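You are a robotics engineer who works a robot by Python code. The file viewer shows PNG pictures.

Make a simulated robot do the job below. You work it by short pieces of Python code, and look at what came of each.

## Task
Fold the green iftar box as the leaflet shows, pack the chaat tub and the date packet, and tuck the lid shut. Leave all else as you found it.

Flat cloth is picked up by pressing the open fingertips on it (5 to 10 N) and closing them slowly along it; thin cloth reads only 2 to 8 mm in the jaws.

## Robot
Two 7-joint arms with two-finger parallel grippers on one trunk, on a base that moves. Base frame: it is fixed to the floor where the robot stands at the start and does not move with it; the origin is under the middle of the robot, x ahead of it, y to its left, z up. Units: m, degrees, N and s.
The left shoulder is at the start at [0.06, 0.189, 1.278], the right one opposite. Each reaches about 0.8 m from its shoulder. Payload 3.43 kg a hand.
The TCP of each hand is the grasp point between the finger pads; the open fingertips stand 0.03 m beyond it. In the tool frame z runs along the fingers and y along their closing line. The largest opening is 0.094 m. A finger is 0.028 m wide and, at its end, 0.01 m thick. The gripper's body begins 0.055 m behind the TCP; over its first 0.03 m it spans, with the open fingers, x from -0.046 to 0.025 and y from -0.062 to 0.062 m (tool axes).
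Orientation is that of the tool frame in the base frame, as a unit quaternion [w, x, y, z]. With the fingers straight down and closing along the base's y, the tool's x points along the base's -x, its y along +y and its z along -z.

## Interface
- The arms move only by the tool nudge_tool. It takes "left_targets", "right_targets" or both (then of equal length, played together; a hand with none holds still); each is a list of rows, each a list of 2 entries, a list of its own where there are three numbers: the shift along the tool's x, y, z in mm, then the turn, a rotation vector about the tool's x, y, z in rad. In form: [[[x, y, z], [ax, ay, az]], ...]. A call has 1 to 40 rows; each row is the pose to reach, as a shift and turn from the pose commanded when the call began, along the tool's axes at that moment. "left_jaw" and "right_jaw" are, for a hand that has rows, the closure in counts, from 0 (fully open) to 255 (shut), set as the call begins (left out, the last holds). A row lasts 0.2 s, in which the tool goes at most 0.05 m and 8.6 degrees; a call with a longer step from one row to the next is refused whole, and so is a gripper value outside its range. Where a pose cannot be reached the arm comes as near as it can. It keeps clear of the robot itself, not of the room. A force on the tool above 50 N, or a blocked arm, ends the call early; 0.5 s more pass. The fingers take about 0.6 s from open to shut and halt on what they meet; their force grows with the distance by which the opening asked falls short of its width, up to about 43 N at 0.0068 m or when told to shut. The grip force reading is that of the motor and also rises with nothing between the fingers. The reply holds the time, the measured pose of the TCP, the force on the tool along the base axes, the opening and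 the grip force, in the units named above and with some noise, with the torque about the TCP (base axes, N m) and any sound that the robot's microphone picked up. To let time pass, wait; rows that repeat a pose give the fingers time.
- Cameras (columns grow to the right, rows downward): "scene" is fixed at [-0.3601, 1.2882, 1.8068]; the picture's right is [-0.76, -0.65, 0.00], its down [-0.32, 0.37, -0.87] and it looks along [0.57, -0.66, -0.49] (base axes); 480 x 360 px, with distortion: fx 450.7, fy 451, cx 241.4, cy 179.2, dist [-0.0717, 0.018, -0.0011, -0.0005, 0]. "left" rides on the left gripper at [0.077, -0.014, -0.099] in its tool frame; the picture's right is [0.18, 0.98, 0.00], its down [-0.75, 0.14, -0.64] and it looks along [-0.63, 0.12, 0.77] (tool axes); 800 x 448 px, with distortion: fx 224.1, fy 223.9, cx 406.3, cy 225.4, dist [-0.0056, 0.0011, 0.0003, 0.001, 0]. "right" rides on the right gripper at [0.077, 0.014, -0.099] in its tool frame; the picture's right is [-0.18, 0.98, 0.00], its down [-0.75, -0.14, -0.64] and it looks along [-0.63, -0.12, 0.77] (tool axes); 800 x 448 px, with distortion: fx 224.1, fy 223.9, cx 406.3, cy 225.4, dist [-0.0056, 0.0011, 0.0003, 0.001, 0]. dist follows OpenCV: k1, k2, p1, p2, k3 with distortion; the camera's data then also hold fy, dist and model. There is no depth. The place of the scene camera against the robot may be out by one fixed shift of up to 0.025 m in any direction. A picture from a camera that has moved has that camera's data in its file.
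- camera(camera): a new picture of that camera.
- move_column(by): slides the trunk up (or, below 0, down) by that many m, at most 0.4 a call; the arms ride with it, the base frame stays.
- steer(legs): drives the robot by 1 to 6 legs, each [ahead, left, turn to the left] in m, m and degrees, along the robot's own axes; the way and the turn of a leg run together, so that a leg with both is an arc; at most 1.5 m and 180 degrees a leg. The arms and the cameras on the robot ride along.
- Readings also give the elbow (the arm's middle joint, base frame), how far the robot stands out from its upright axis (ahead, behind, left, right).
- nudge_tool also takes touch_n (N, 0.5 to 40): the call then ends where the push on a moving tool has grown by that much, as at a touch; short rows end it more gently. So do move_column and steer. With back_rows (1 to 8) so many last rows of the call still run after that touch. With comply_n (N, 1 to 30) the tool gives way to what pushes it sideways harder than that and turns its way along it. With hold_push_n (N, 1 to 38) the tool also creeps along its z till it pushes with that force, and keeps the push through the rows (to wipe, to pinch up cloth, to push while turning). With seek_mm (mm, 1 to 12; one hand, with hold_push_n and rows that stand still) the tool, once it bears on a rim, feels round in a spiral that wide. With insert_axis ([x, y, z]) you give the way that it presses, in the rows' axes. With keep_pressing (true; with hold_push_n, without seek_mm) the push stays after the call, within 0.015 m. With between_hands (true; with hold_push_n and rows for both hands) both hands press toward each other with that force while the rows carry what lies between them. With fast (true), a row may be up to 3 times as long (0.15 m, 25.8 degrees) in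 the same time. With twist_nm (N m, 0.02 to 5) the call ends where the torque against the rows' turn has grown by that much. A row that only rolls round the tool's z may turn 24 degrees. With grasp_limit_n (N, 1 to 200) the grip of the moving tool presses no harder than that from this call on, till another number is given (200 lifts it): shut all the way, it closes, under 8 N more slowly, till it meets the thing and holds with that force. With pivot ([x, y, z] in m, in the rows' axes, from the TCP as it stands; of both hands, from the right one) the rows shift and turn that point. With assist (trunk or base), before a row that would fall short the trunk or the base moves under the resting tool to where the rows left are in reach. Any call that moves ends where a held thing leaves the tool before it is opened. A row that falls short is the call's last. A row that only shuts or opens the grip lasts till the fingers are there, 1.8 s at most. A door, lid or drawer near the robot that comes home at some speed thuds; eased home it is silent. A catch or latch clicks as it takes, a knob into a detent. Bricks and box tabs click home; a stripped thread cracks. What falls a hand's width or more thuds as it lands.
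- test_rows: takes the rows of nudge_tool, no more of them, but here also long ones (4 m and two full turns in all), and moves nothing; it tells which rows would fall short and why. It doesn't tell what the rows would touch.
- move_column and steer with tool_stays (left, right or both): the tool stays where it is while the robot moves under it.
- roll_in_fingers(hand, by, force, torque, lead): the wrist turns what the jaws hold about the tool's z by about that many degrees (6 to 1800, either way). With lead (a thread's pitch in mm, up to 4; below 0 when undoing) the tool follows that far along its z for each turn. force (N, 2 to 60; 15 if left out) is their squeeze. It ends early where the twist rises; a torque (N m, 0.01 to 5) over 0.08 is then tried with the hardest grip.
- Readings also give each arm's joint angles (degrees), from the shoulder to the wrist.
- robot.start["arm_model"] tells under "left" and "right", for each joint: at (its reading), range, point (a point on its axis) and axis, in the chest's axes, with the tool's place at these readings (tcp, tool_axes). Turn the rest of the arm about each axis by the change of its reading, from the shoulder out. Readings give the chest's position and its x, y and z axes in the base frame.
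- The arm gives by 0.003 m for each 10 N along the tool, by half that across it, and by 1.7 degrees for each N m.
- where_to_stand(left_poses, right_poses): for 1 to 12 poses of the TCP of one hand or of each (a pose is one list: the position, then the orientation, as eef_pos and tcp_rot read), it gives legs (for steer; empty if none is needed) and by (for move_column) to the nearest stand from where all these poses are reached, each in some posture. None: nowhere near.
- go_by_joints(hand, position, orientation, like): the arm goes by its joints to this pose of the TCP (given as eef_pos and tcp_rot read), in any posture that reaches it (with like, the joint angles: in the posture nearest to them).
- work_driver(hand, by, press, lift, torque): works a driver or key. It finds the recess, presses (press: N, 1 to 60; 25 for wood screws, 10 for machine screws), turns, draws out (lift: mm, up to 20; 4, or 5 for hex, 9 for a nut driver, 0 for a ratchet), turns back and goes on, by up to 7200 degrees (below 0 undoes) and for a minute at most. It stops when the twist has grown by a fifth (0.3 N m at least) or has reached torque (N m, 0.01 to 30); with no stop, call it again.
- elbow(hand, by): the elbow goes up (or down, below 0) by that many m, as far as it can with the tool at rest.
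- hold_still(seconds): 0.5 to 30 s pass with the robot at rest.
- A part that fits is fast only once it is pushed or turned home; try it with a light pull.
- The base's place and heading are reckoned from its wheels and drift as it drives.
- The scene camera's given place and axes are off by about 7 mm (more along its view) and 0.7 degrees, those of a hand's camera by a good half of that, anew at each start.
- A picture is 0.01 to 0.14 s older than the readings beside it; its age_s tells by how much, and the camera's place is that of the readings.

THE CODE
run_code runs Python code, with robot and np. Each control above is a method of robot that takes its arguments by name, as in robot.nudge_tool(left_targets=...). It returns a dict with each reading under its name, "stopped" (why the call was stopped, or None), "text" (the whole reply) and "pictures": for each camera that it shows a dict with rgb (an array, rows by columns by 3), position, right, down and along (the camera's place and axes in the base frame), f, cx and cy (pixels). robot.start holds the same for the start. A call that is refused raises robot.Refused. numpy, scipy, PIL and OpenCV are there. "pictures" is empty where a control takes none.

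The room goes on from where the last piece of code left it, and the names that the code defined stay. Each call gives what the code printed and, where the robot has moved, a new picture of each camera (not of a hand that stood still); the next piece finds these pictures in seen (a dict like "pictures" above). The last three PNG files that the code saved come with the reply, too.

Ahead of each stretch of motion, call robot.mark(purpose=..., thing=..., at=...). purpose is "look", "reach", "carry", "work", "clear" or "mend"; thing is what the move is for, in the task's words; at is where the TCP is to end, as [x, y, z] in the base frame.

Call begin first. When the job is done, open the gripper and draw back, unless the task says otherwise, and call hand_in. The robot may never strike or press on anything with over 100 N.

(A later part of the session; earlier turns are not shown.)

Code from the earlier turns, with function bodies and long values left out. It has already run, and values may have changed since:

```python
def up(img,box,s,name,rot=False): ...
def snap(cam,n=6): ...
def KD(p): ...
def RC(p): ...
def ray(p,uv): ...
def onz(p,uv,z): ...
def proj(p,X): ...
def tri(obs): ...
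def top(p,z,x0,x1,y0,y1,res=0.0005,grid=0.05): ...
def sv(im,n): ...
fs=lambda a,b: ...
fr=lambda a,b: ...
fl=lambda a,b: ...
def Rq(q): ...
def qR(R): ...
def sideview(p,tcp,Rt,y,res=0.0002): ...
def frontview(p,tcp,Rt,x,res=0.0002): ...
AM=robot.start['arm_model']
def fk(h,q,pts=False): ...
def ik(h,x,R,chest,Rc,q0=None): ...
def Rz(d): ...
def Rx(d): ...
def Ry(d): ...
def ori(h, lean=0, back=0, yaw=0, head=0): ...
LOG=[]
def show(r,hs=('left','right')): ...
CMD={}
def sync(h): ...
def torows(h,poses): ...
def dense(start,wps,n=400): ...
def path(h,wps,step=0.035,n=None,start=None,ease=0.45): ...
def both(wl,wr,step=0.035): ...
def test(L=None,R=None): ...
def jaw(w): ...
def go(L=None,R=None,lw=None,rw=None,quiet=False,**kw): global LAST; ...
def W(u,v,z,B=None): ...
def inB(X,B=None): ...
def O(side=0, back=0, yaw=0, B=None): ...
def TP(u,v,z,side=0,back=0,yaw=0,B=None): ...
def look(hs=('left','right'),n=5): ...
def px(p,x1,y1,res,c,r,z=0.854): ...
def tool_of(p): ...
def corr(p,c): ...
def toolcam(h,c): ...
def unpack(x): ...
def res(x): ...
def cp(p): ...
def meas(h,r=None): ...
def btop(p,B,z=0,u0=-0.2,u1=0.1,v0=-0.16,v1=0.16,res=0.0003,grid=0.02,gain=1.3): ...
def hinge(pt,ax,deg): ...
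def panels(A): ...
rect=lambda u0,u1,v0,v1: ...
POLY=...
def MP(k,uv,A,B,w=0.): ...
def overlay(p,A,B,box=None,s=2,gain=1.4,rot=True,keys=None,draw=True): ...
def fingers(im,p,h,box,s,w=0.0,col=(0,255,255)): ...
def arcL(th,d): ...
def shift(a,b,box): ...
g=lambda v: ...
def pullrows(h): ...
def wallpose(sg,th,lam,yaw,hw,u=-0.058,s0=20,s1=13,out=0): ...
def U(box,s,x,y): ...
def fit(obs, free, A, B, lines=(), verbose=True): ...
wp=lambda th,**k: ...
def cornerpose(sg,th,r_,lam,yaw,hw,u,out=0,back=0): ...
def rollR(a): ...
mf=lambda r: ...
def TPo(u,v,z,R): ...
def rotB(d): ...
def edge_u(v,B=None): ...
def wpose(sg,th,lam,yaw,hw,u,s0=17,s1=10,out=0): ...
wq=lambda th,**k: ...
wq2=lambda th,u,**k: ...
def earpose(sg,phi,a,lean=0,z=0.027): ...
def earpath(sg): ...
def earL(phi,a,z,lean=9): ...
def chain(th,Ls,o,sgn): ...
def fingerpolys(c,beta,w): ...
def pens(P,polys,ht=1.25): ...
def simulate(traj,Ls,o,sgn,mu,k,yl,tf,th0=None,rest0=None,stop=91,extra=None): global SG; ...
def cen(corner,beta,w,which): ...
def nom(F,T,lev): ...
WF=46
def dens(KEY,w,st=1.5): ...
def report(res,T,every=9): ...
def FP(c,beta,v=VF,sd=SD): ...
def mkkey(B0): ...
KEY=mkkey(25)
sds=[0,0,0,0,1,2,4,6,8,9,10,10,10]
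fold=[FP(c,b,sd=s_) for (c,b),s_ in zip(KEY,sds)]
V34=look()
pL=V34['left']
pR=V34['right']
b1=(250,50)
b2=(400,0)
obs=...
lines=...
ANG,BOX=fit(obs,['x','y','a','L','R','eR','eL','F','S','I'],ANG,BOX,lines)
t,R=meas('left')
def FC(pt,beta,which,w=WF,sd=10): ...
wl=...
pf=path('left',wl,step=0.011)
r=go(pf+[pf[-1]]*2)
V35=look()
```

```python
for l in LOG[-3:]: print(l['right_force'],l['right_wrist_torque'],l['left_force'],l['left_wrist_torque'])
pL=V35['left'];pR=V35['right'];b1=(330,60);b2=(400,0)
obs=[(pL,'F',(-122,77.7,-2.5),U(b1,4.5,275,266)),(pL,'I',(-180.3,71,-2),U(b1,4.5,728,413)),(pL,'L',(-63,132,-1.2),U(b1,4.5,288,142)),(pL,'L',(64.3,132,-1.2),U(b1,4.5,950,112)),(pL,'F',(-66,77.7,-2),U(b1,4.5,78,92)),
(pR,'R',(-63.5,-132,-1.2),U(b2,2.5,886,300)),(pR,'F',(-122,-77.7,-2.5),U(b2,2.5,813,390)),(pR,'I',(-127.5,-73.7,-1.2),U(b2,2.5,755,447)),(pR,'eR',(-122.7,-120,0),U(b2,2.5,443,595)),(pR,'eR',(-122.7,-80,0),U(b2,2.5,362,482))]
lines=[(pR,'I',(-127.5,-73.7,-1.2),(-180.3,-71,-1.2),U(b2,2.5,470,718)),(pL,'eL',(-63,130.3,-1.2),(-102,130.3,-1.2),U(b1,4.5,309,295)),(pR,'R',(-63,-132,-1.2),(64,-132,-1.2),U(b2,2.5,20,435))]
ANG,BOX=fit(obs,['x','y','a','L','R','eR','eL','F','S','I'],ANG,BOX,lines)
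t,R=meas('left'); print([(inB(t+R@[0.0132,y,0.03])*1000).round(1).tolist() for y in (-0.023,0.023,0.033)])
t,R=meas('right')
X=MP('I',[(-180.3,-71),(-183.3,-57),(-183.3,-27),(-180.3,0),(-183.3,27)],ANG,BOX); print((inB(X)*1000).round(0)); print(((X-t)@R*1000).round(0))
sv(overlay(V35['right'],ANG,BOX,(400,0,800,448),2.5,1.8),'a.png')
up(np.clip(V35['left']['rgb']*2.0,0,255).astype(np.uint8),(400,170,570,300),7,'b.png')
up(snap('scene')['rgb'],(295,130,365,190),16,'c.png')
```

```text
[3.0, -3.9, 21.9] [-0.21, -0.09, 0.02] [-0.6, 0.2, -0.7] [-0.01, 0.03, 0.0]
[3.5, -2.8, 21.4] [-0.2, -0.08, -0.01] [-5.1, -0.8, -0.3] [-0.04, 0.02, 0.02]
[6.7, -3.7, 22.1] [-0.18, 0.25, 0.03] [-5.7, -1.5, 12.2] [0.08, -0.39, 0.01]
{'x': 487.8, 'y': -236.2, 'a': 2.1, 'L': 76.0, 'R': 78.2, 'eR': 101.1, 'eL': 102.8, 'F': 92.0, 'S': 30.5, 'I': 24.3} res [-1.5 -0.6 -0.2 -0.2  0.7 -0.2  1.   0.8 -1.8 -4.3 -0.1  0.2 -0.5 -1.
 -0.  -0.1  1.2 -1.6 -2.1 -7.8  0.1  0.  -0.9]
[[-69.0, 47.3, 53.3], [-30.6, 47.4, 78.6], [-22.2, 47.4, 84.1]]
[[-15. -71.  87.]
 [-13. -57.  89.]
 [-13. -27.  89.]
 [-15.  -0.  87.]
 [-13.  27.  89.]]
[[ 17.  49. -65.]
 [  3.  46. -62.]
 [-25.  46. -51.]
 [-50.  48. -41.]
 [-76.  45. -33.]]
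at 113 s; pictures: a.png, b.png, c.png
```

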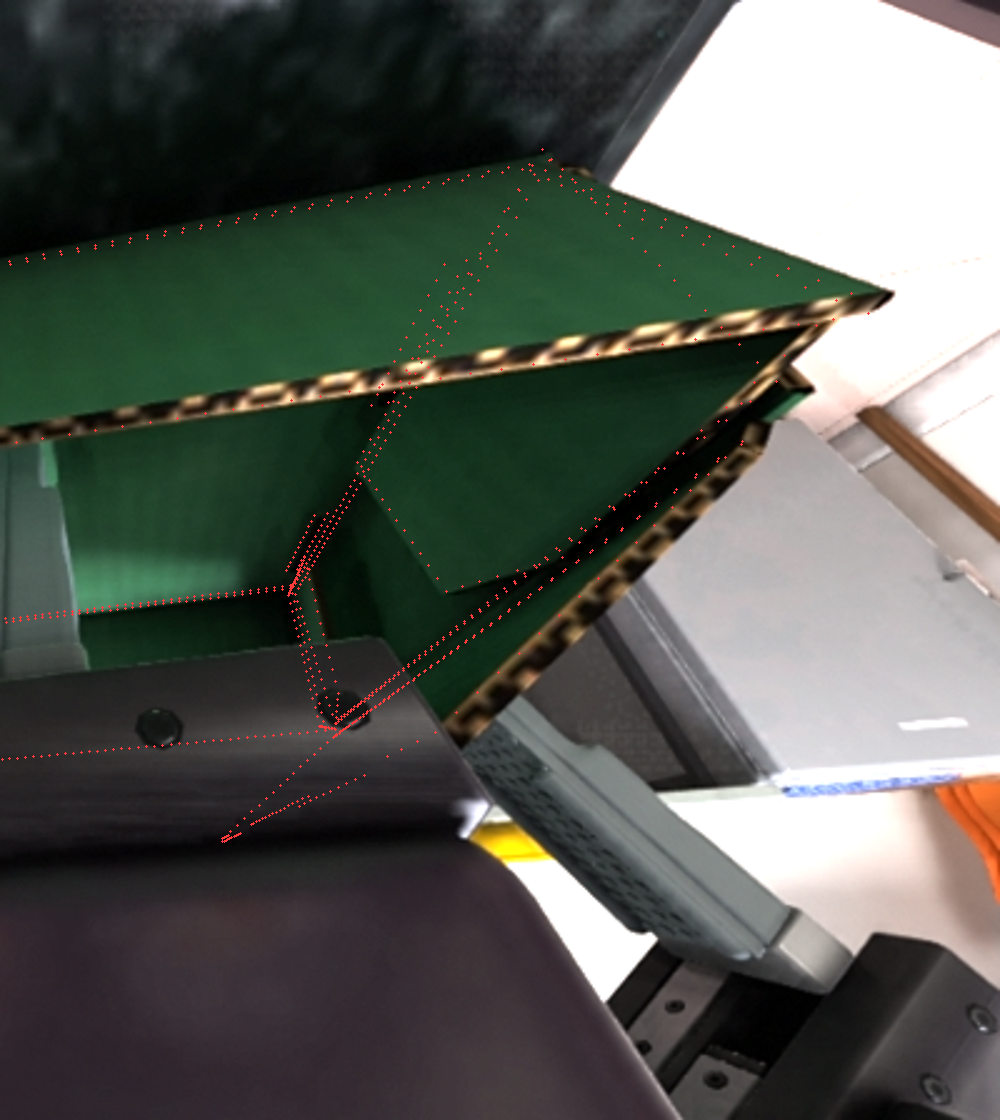

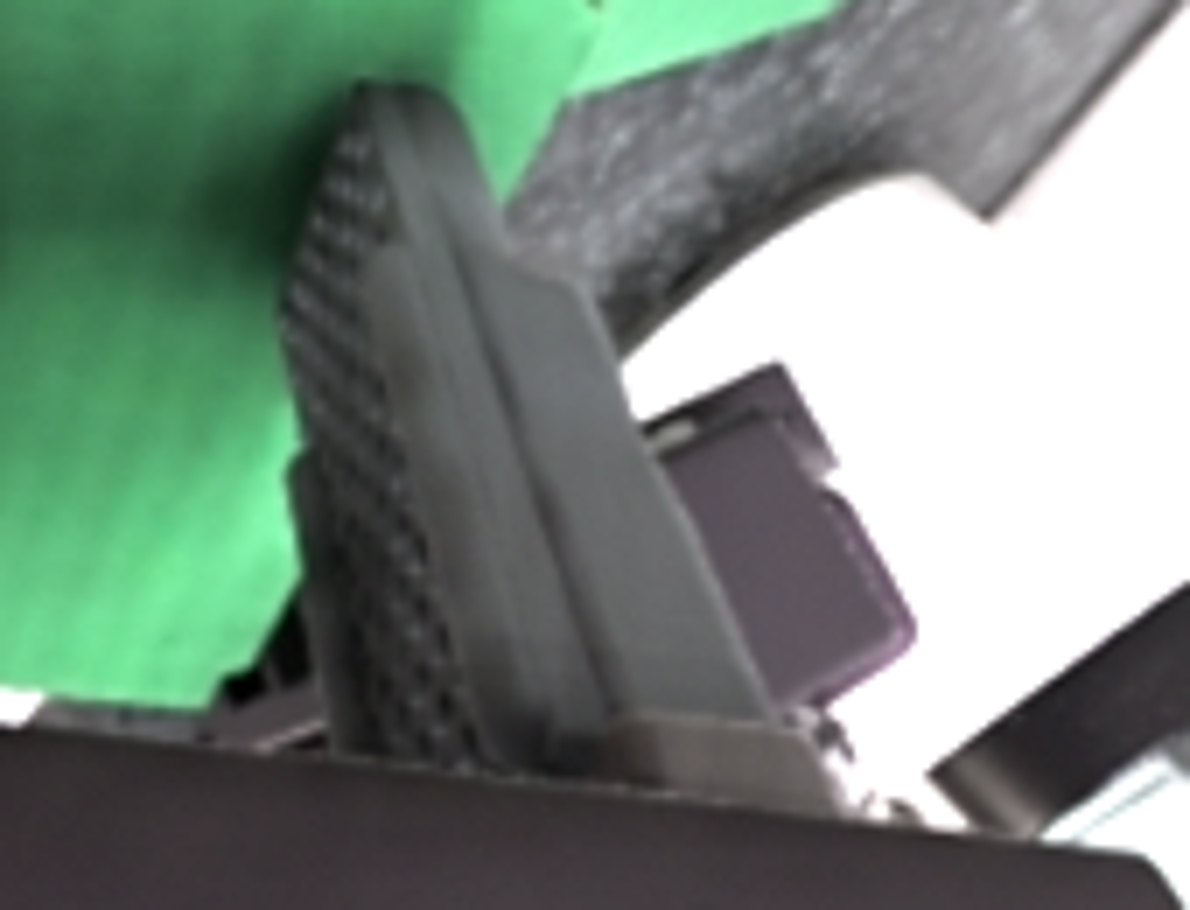

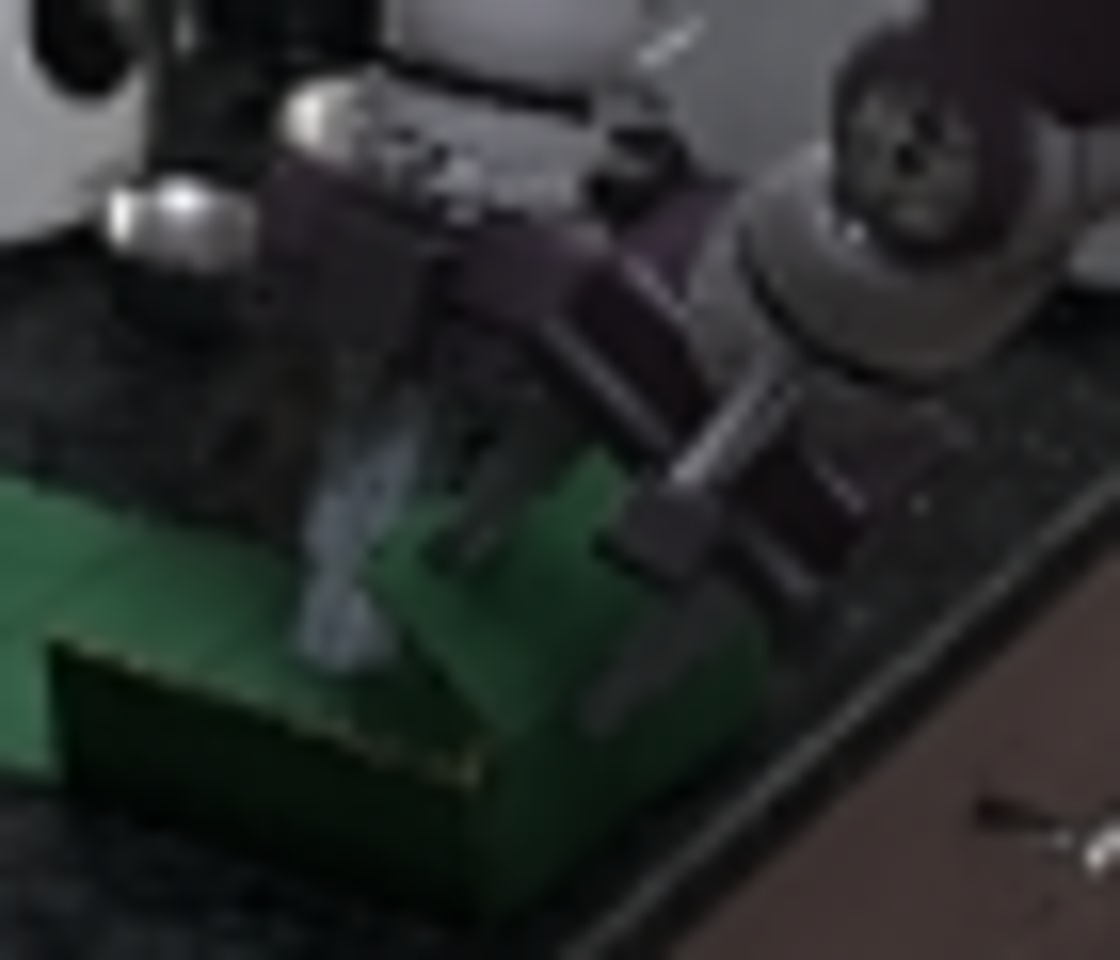

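```python
print(POLY)
V36=look(['left','right'])
sv(overlay(V36['left'],ANG,BOX,None,2,1.3,draw=False),'l.png'); sv(overlay(V36['right'],ANG,BOX,None,2,1.3,draw=False),'r.png')
s=robot.camera(camera='scene'); 
up(s['pictures']['scene']['rgb'],(200,60,400,240),5,'s.png')
```

```text
{'base': [[(-66, -76.5), (67.5, -76.5), (67.5, 76.5), (-66, 76.5)], [(-61.2, 23.8), (-57.3, 23.8), (-57.3, 60.2), (-61.2, 60.2)], [(-61.2, -60.2), (-57.3, -60.2), (-57.3, -23.8), (-61.2, -23.8)]], 'L': [[(-63, 76.5), (64.3, 76.5), (64.3, 132), (-63, 132)]], 'R': [[(-63, -76.5), (64.3, -76.5), (64.3, -132), (-63, -132)]], 'eL': [[(-63, 80), (-122.7, 80), (-122.7, 120), (-102, 130.3), (-63, 130.3)]], 'eR': [[(-63, -80), (-122.7, -80), (-122.7, -120), (-102, -130.3), (-63, -130.3)]], 'F': [[(-120.5, -77.7), (-66, -77.7), (-66, 77.7), (-120.5, 77.7)]], 'S': [[(-127.5, -73.7), (-120.5, -73.7), (-120.5, 73.7), (-127.5, 73.7)]], 'I': [[(-127.5, 73.7), (-180.3, 71), (-180.3, 59), (-183.3, 57), (-183.3, 27), (-180.3, 25), (-180.3, -25), (-183.3, -27), (-183.3, -57), (-180.3, -59), (-180.3, -71), (-127.5, -73.7)]], 'B': [[(67.5, -76.7), (122.5, -76.7), (122.5, 76.7), (67.5, 76.7)]], 'D': [[(122.5, -72.5), (246, -72.5), (246, 72.5), (122.5, 72.5)]], 'T': [[(246, 68), (293, 58), (293, -58), (246, -68)]]}
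at 113 s; pictures: l.png, r.png, s.png
```

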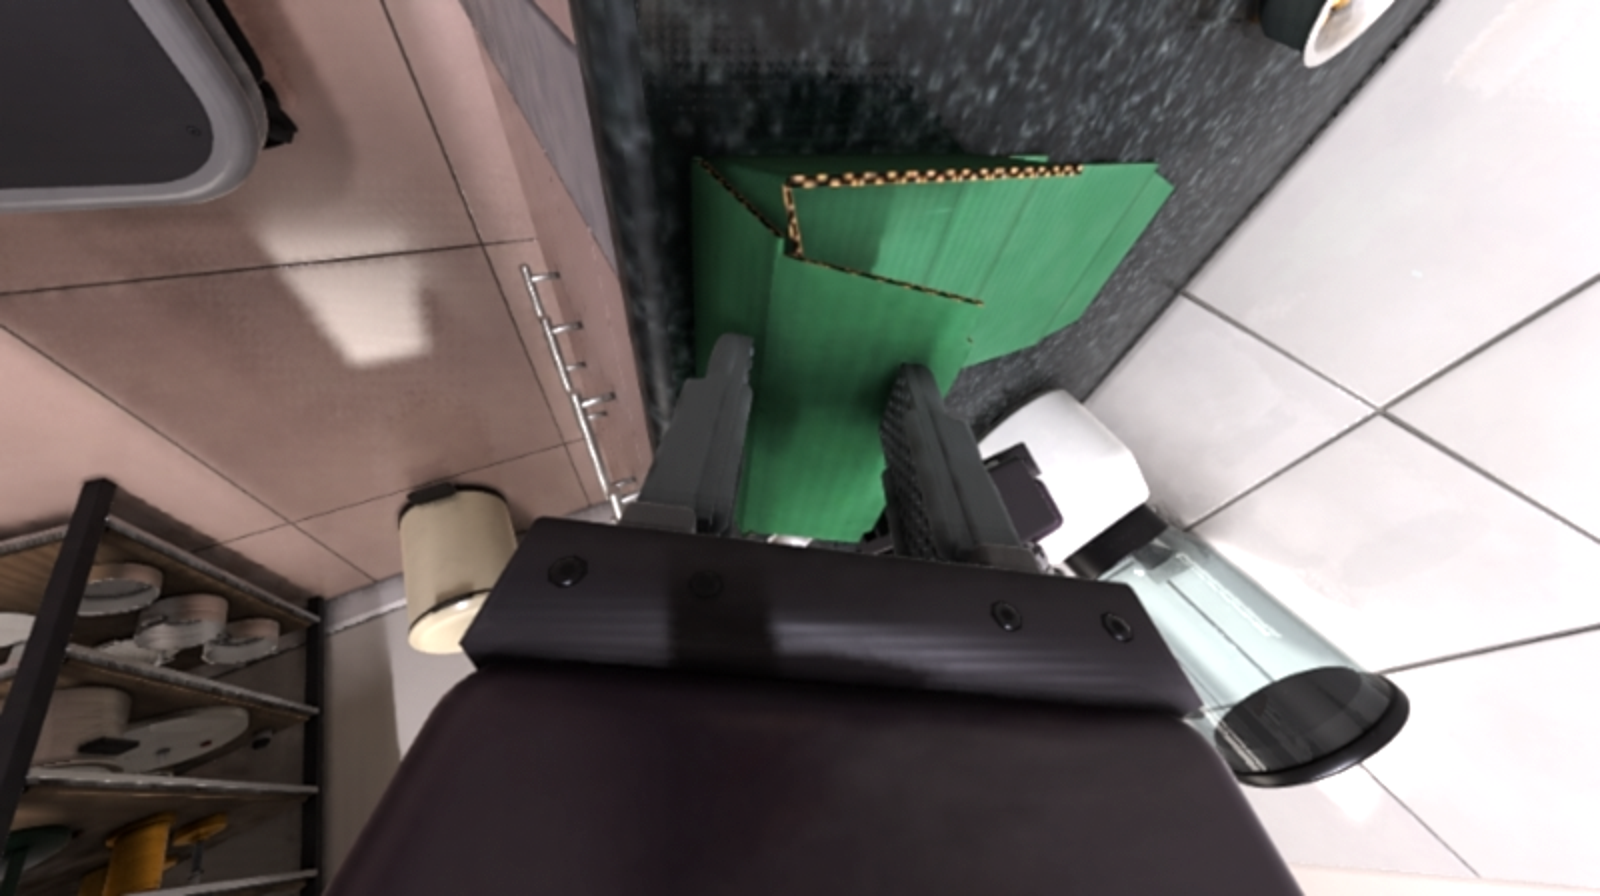

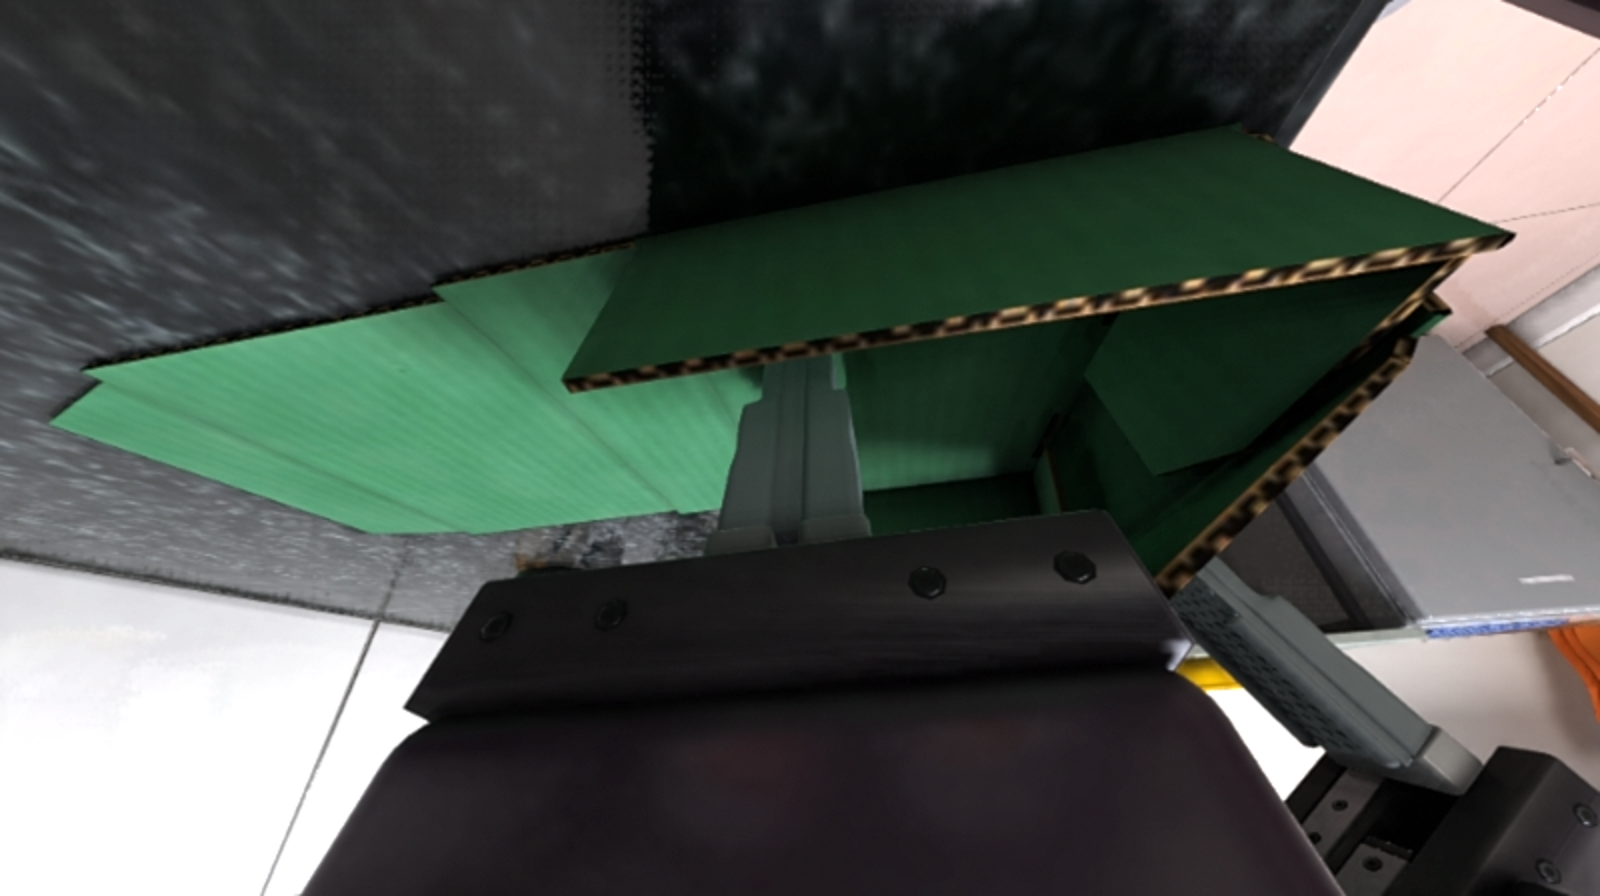

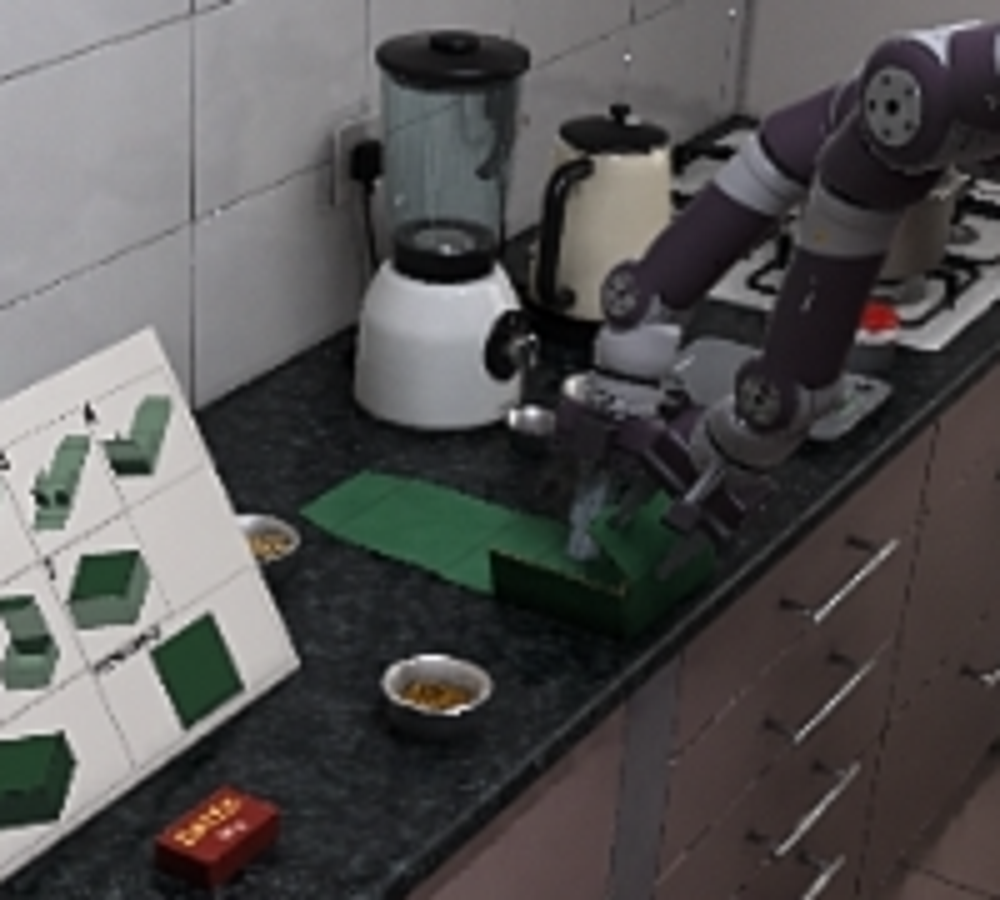

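```python
t0,R0=CMD['right']
piv=np.array([0.011,-0.007,0.03]); Pp=t0+R0@piv
def lean(d):
    Rw=Rz(BOX['a'])@Ry(d)@Rz(-BOX['a']); R=Rw@R0
    return Pp-R@piv,R
Rr=path('right',[lean(5),lean(10),lean(16)],n=4)
print(inB(Rr[-1][0]),inB(t0),Rr[-1][1][:,2])
test(None,Rr)
Lw=[FC((-67.0,47),30,'front'),FC((-67.0,43),22,'front'),FC((-67.0,39),12,'front'),FC((-67.0,34),2,'front'),FC((-67.0,18),0,'front')]
Lr=path('left',Lw,step=0.02); print(len(Lr)); test(Lr)
```

```text
[ 0.04249523 -0.03281269  0.0329626 ] [ 0.03341995 -0.03281269  0.0322289 ] [-0.27184544  0.32832095 -0.90460235]
right hand would fall short: row 3, 4 (row 3: joint 6 at its end (1 is at the shoulder); short by 0.003 m and 4.0 degrees; the last pose is in reach with the trunk moved by -0.05 m; with assist the robot looks for a place from which the rows are in reach)
12
every row is in reach
at 113 s; pictures: scene
```

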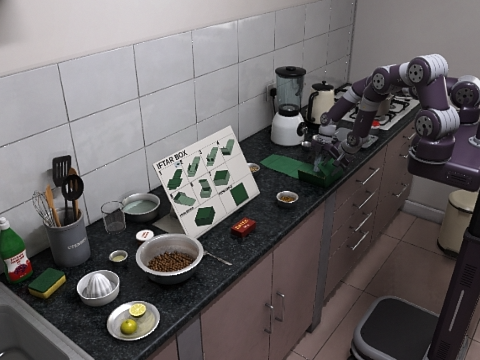

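```python
print(AM['right']['range'])
for d in (8,9,10):
    Rr=path('right',[lean(d/2),lean(d)],n=3); test(None,Rr)
def lean2(d,s):
    Rw=Rz(BOX['a'])@Ry(d)@Rx(-s)@Rz(-BOX['a']); R=Rw@R0
    return Pp-R@piv,R
for d,s in ((11,5),(11,-5),(12,8)):
    Rr=path('right',[lean2(d/2,s/2),lean2(d,s)],n=3); print(d,s,Rr[-1][1][:,2].round(2)); test(None,Rr)
```

```text
[[-129.0, 129.0], [-18.0, 155.0], [-26.0, 95.0], [2.0, 147.0], [-164.0, 164.0], [-115.0, 55.0], [-172.0, 172.0]]
every row is in reach
every row is in reach
every row is in reach
11 5 [-0.19  0.25 -0.95]
right hand would fall short: row 3 (row 3: joint 6 at its end (1 is at the shoulder); short by 0.002 m and 3.0 degrees; another posture of the arm reaches the last pose; with assist the robot looks for a place from which the rows are in reach)
11 -5 [-0.19  0.41 -0.89]
right hand would fall short: row 3 (row 3: joint 6 at its end (1 is at the shoulder); short by 0.002 m and 3.0 degrees; another posture of the arm reaches the last pose; with assist the robot looks for a place from which the rows are in reach)
12 8 [-0.21  0.2  -0.96]
right hand would fall short: row 3 (row 3: joint 6 at its end (1 is at the shoulder); short by 0.005 m and 4.0 degrees; the last pose is in reach with the trunk moved by -0.4 m; with assist the robot looks for a place from which the rows are in reach)
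at 113 s; pictures: scene
```

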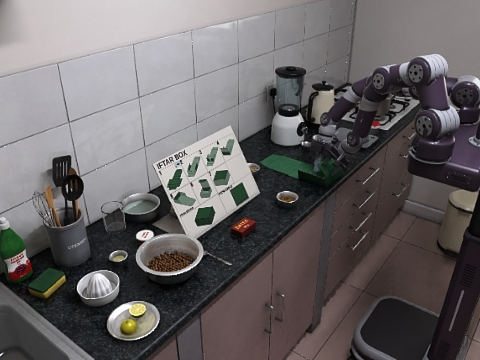

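```python
Rr=path('right',[lean(4),lean(8)],n=3)
robot.mark(purpose='mend',thing='iftar box (clear the holding hand from the inner wall)',at=Rr[-1][0].round(4).tolist())
r=go(None,Rr,hold_push_n=18,keep_pressing=True)
show(r,['left'])
V37=look()
sv(overlay(V37['left'],ANG,BOX,(250,40,650,290),4,1.4,draw=False),'l.png'); sv(overlay(V37['right'],ANG,BOX,(250,20,800,360),3,1.8,draw=False),'r.png')
```

```text
t 113.8 stopped: None
right [0.5271, -0.2659, 0.8955] F [1.0, -2.1, 18.8] T [-0.15, -0.06, 0.01] w 0.0001 g 33.2 q [-7.2, 100.0, -13.1, 46.0, 25.5, 54.5, -97.3]
  err mm [ 0.4  2.1 -1.2] deg [-0.  -0.5 -0.1]
  >> right joints allow a turn about the tool's z of: [270.0, -70.0]
t 113.8 stopped: None
left [0.4204, -0.1975, 0.9535] F [0.8, 0.2, 4.4] T [0.03, -0.1, -0.05] w 0.0466 g 1.1 q [-23.5, 26.8, 75.1, 62.4, 8.7, -18.5, -79.4]
at 114 s; pictures: scene, right, left, l.png, r.png
```

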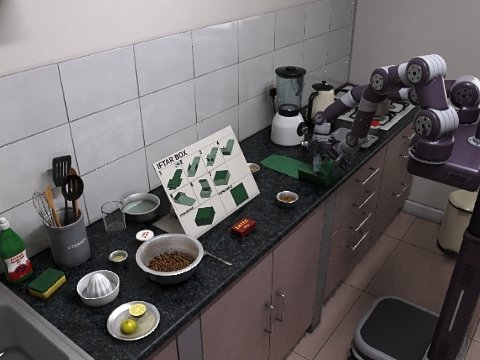

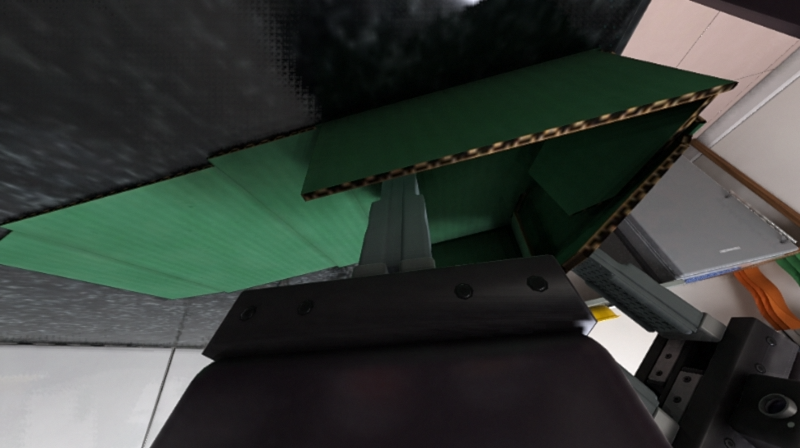

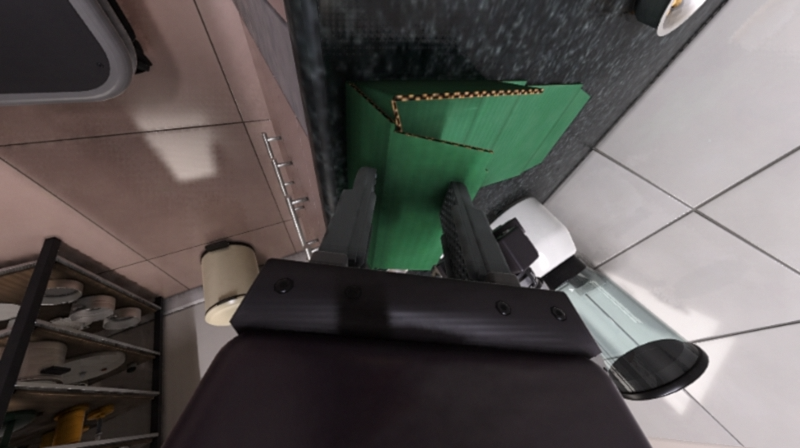

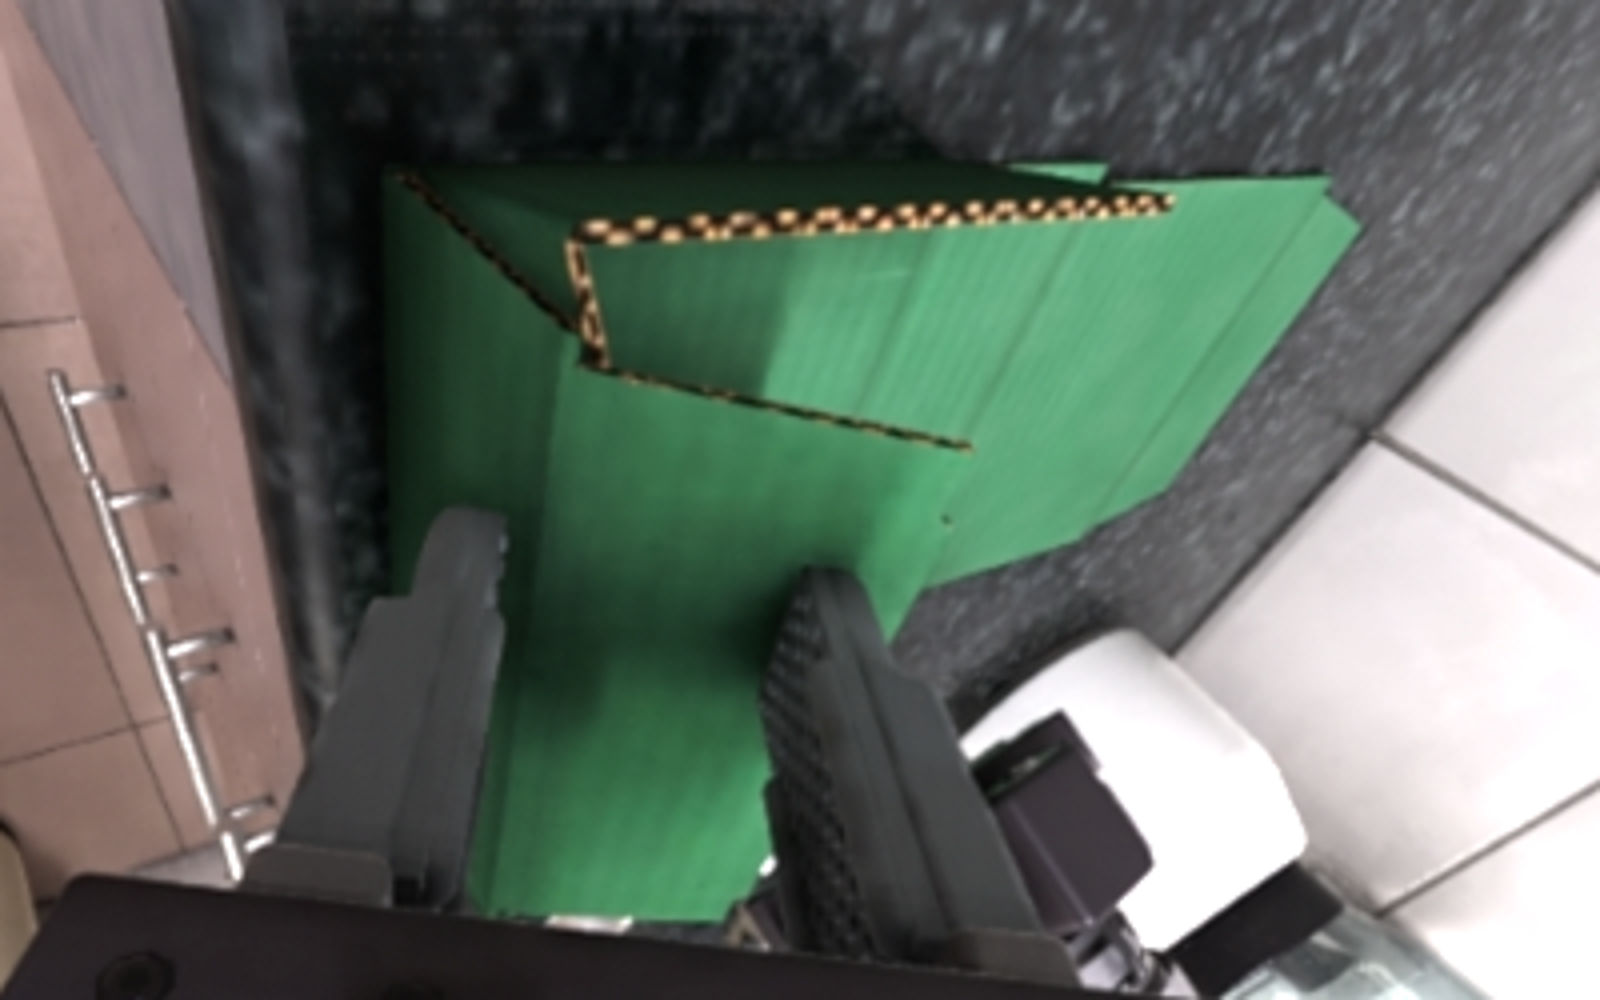

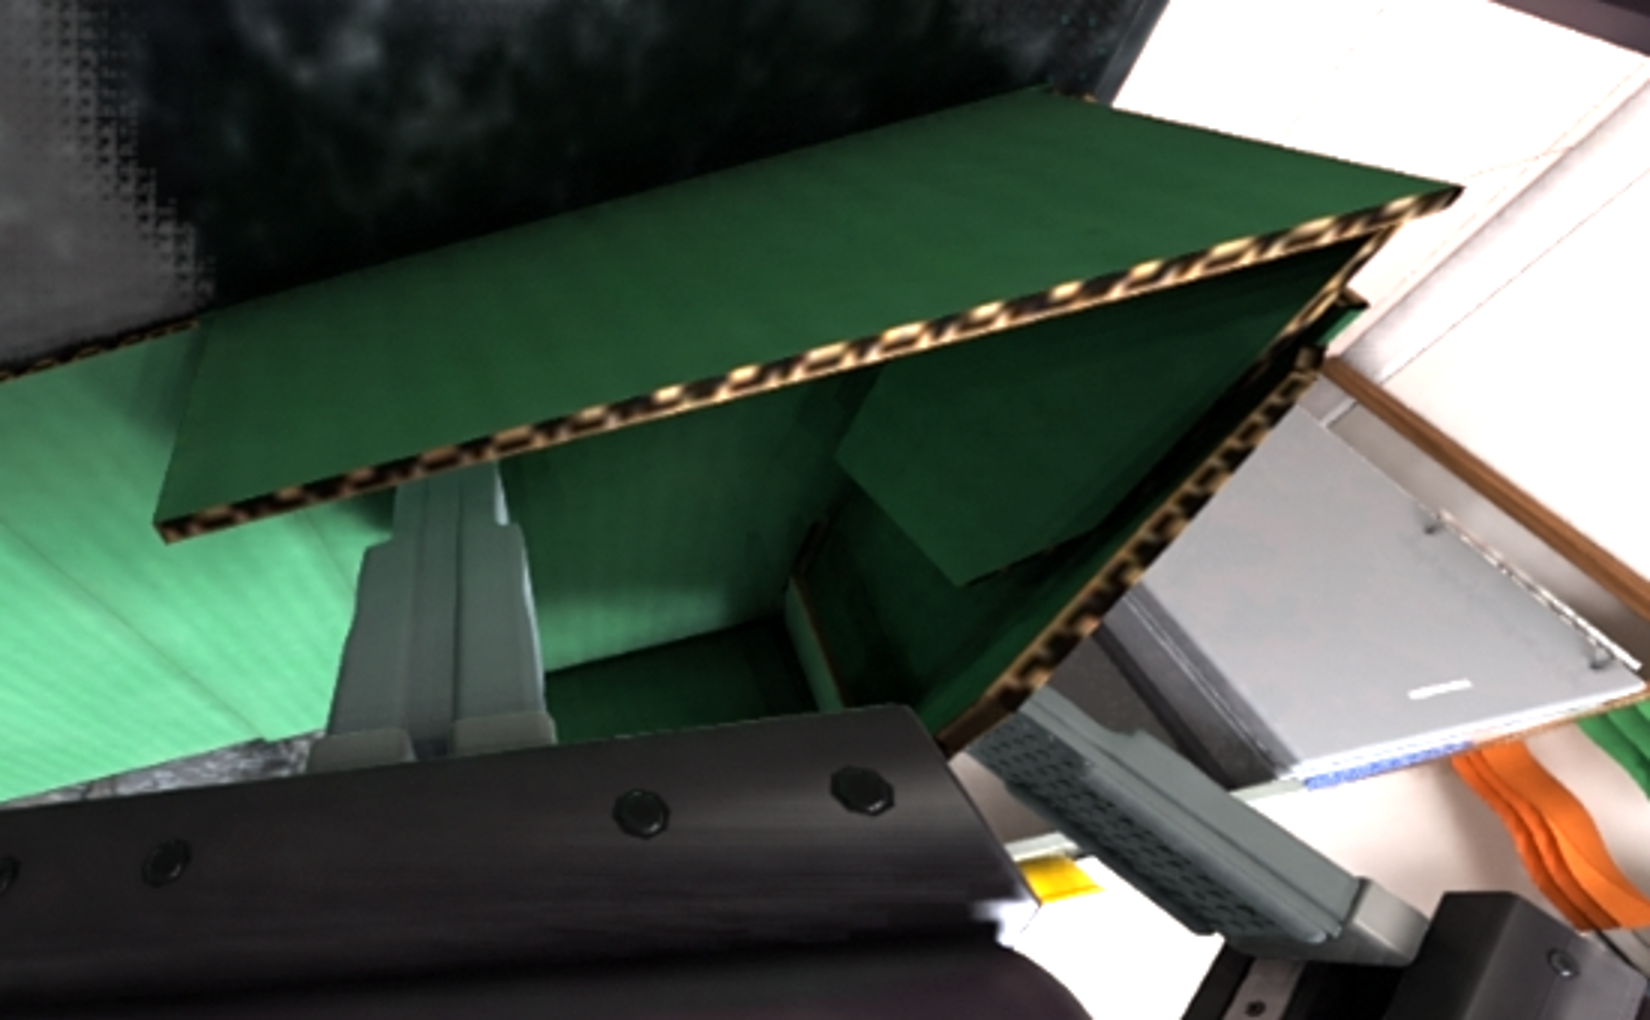

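```python
bl=(250,40,650,290); br=(250,20,800,360)
obs=[(V37['left'],'F',(-66,77.7),U(bl,4,392,170)),]
obs=[(V37['left'],'L',(64.3,132,-1.25),U(bl,4,1172,203)),(V37['left'],'L',(-63,132,-1.25),U(bl,4,576,233)),
     (V37['left'],'I',(-180.3,71,-1.25),U(bl,4,970,446)),
     (V37['right'],'R',(64.3,-132,-1.25),U(br,3,160,532)),(V37['right'],'R',(-63,-132,-1.25),U(br,3,1458,196)),
     (V37['right'],'eR',(-122.7,-80,0),U(br,3,836,455)),(V37['right'],'eR',(-122.7,-120,0),U(br,3,957,583)),
     (V37['right'],'F',(-120.5,-77.7,-1.25),U(br,3,1360,298)),(V37['right'],'I',(-127.5,-73.7,-1.25),U(br,3,1312,352)),
     (V37['left'],'D',(246,72.5,0),U(bl,4,1328,177)),(V37['left'],'B',(122.5,76.7,0),U(bl,4,1107,163))]
A1,B1=fit(obs,['x','y','a','L','R','eR','F','S','I'],ANG,BOX)
sv(fingers(overlay(V37['left'],A1,B1,bl,4,1.4),V37['left'],'left',np.array(bl),4,0.0466),'l.png'); sv(overlay(V37['right'],A1,B1,br,3,1.8),'r.png')
t,R=meas('left')
for nm,y in (('front',-1),('rear',1)):
    pts=[inB(t+R@np.array([x,y*0.0233,0.03]),B1)*1000 for x in (-0.0132,0.0132)]; print(nm,np.round(pts,1).tolist())
```

```text
{'x': 486.8, 'y': -234.9, 'a': 1.8, 'L': 79.2, 'R': 79.1, 'eR': 108.8, 'F': 94.5, 'S': 45.4, 'I': 6.9} res [ 2.   1.5  0.6 -0.3  4.9 -0.4 -0.3  0.1  6.2  1.3 -0.6 -2.4  0.5 -0.8
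  0.7 -1.4 -0.2  4.5  2.8 -0.9  1.8 -1.7]
front [[-68.8, 19.3, 53.2], [-66.7, 45.4, 49.4]]
rear [[-29.6, 19.8, 78.4], [-27.4, 45.8, 74.6]]
at 114 s; pictures: l.png, r.png
```

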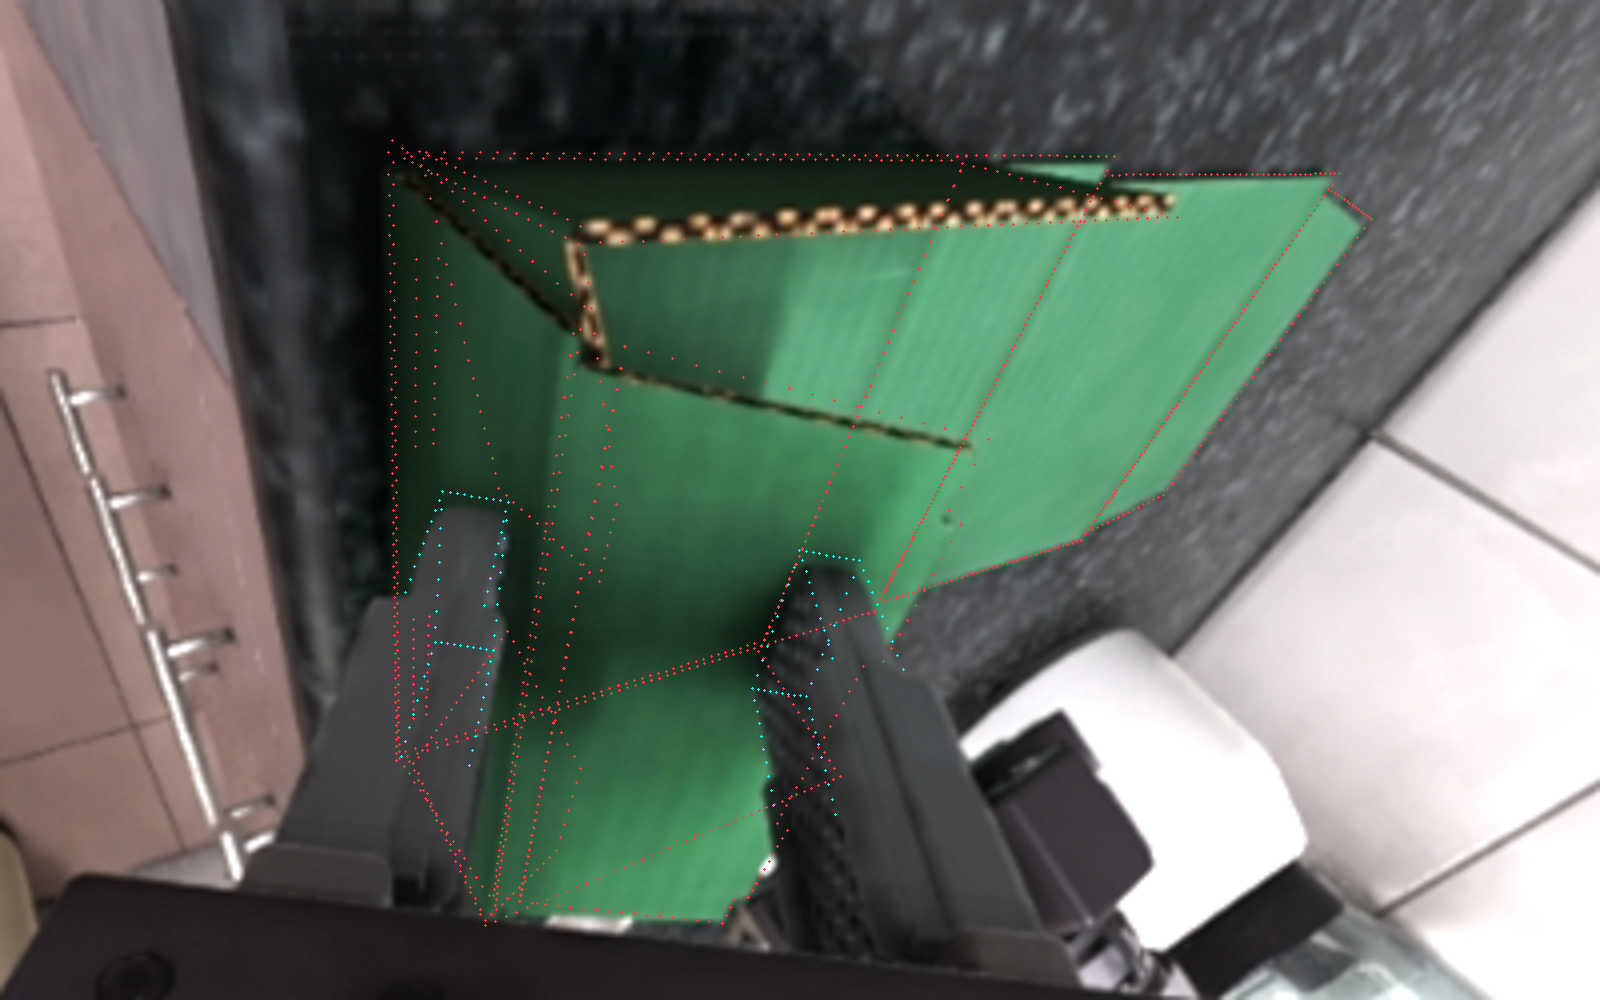

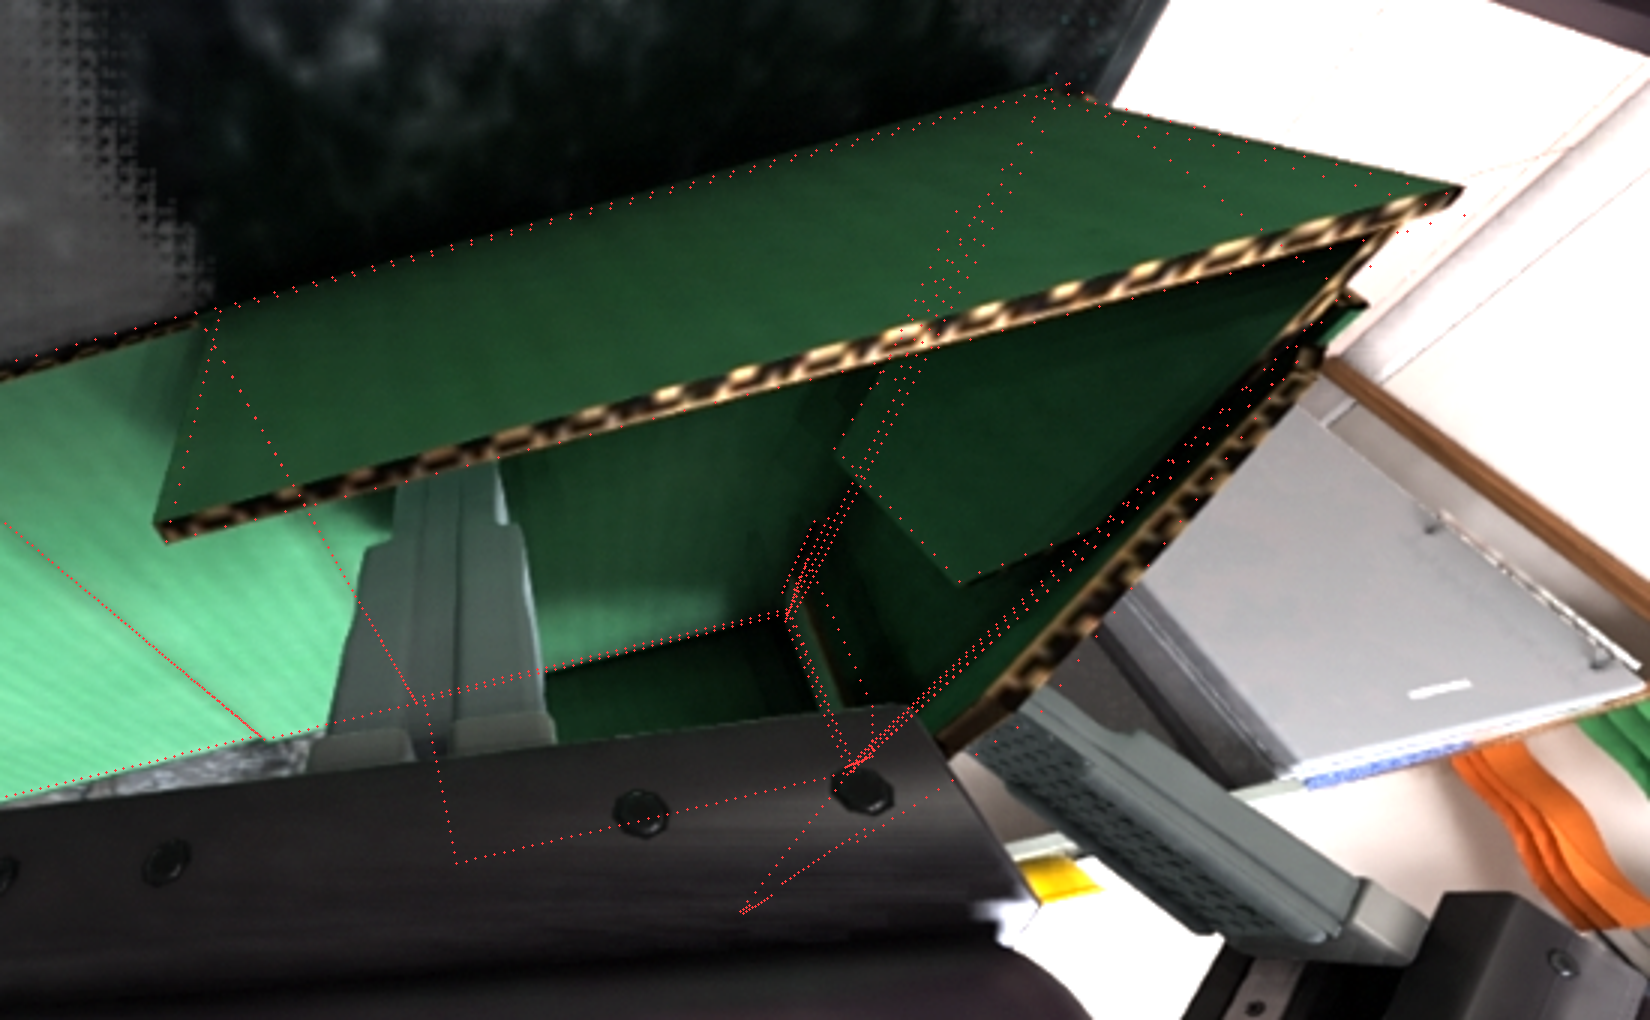

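```python
def contact(F,top,l=34.,sp=0.55):
    SI=top-(F-90); ths=np.radians(F-90+sp*SI); f=np.radians(F-90); t=np.radians(top)
    A=np.array([-66+54.5*np.sin(f),-1.25+54.5*np.cos(f)]); B=A+7*np.array([np.sin(ths),np.cos(ths)])
    return B+l*np.array([np.sin(t),np.cos(t)])+1.25*np.array([-np.cos(t),np.sin(t)])
for a in [(94,57),(90,80),(89,104),(75,104),(76,62),(88.5,64),(89,100)]: print(a,contact(*a).round(1))
off=np.array([-1.5,-1.0])
wp=[FC(contact(90,75)+off,28,'pad'),FC(contact(89.5,92)+off,24,'pad'),FC(contact(88.5,104)+off,22,'pad'),FC(contact(82,105)+off,22,'pad'),FC(contact(75,104)+off,23,'pad')]
Lr=path('left',wp,step=0.008); print(len(Lr)); test(Lr)
robot.mark(purpose='work',thing='iftar box inner wall and ears',at=Lr[-1][0].round(4).tolist())
r=go(Lr,None,touch_n=14)
show(r,['right'])
V38=look()
sv(overlay(V38['left'],ANG,BOX,bl,4,1.4,draw=False),'l.png'); sv(overlay(V38['right'],ANG,BOX,br,3,1.8,draw=False),'r.png')
```

```text
(94, 57) [-30.5  78.5]
(90, 80) [-27.9  65.4]
(89, 104) [-27.8  50.1]
(75, 104) [-41.4  48.8]
(76, 62) [-46.5  74.9]
(88.5, 64) [-33.4  75. ]
(89, 100) [-27.5  52.6]
11
every row is in reach
t 116.3 stopped: stopped in row 9 (left hand): the force on the tool changed by as much as was asked; the commanded pose now lies on the row's line, as far along as the tool got
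left [0.4279, -0.1962, 0.9453] F [-0.4, 0.2, 3.8] T [0.06, -0.1, 0.1] w 0.0462 g 0.4 q [-20.9, 31.7, 67.8, 61.4, -13.2, -7.8, -59.2]
  err mm [17.8  1.4 14.7] deg [-0.3 -1.8 -0.3]
  >> left joints allow a turn about the tool's z of: [260.0, -240.0]
  >> stopped in row 9 (left hand): the force on the tool changed by as much as was asked; the commanded pose now lies on the row's line, as far along as the tool got
t 116.3 stopped: stopped in row 9 (left hand): the force on the tool changed by as much as was asked; the commanded pose now lies on the row's line, as far along as the tool got
right [0.5269, -0.2659, 0.8955] F [0.9, -2.8, 18.0] T [-0.16, -0.08, -0.04] w 0.0001 g 33.4 q [-7.2, 99.9, -13.1, 46.1, 25.7, 54.3, -97.5]
at 116 s; pictures: scene, left, l.png, r.png
```

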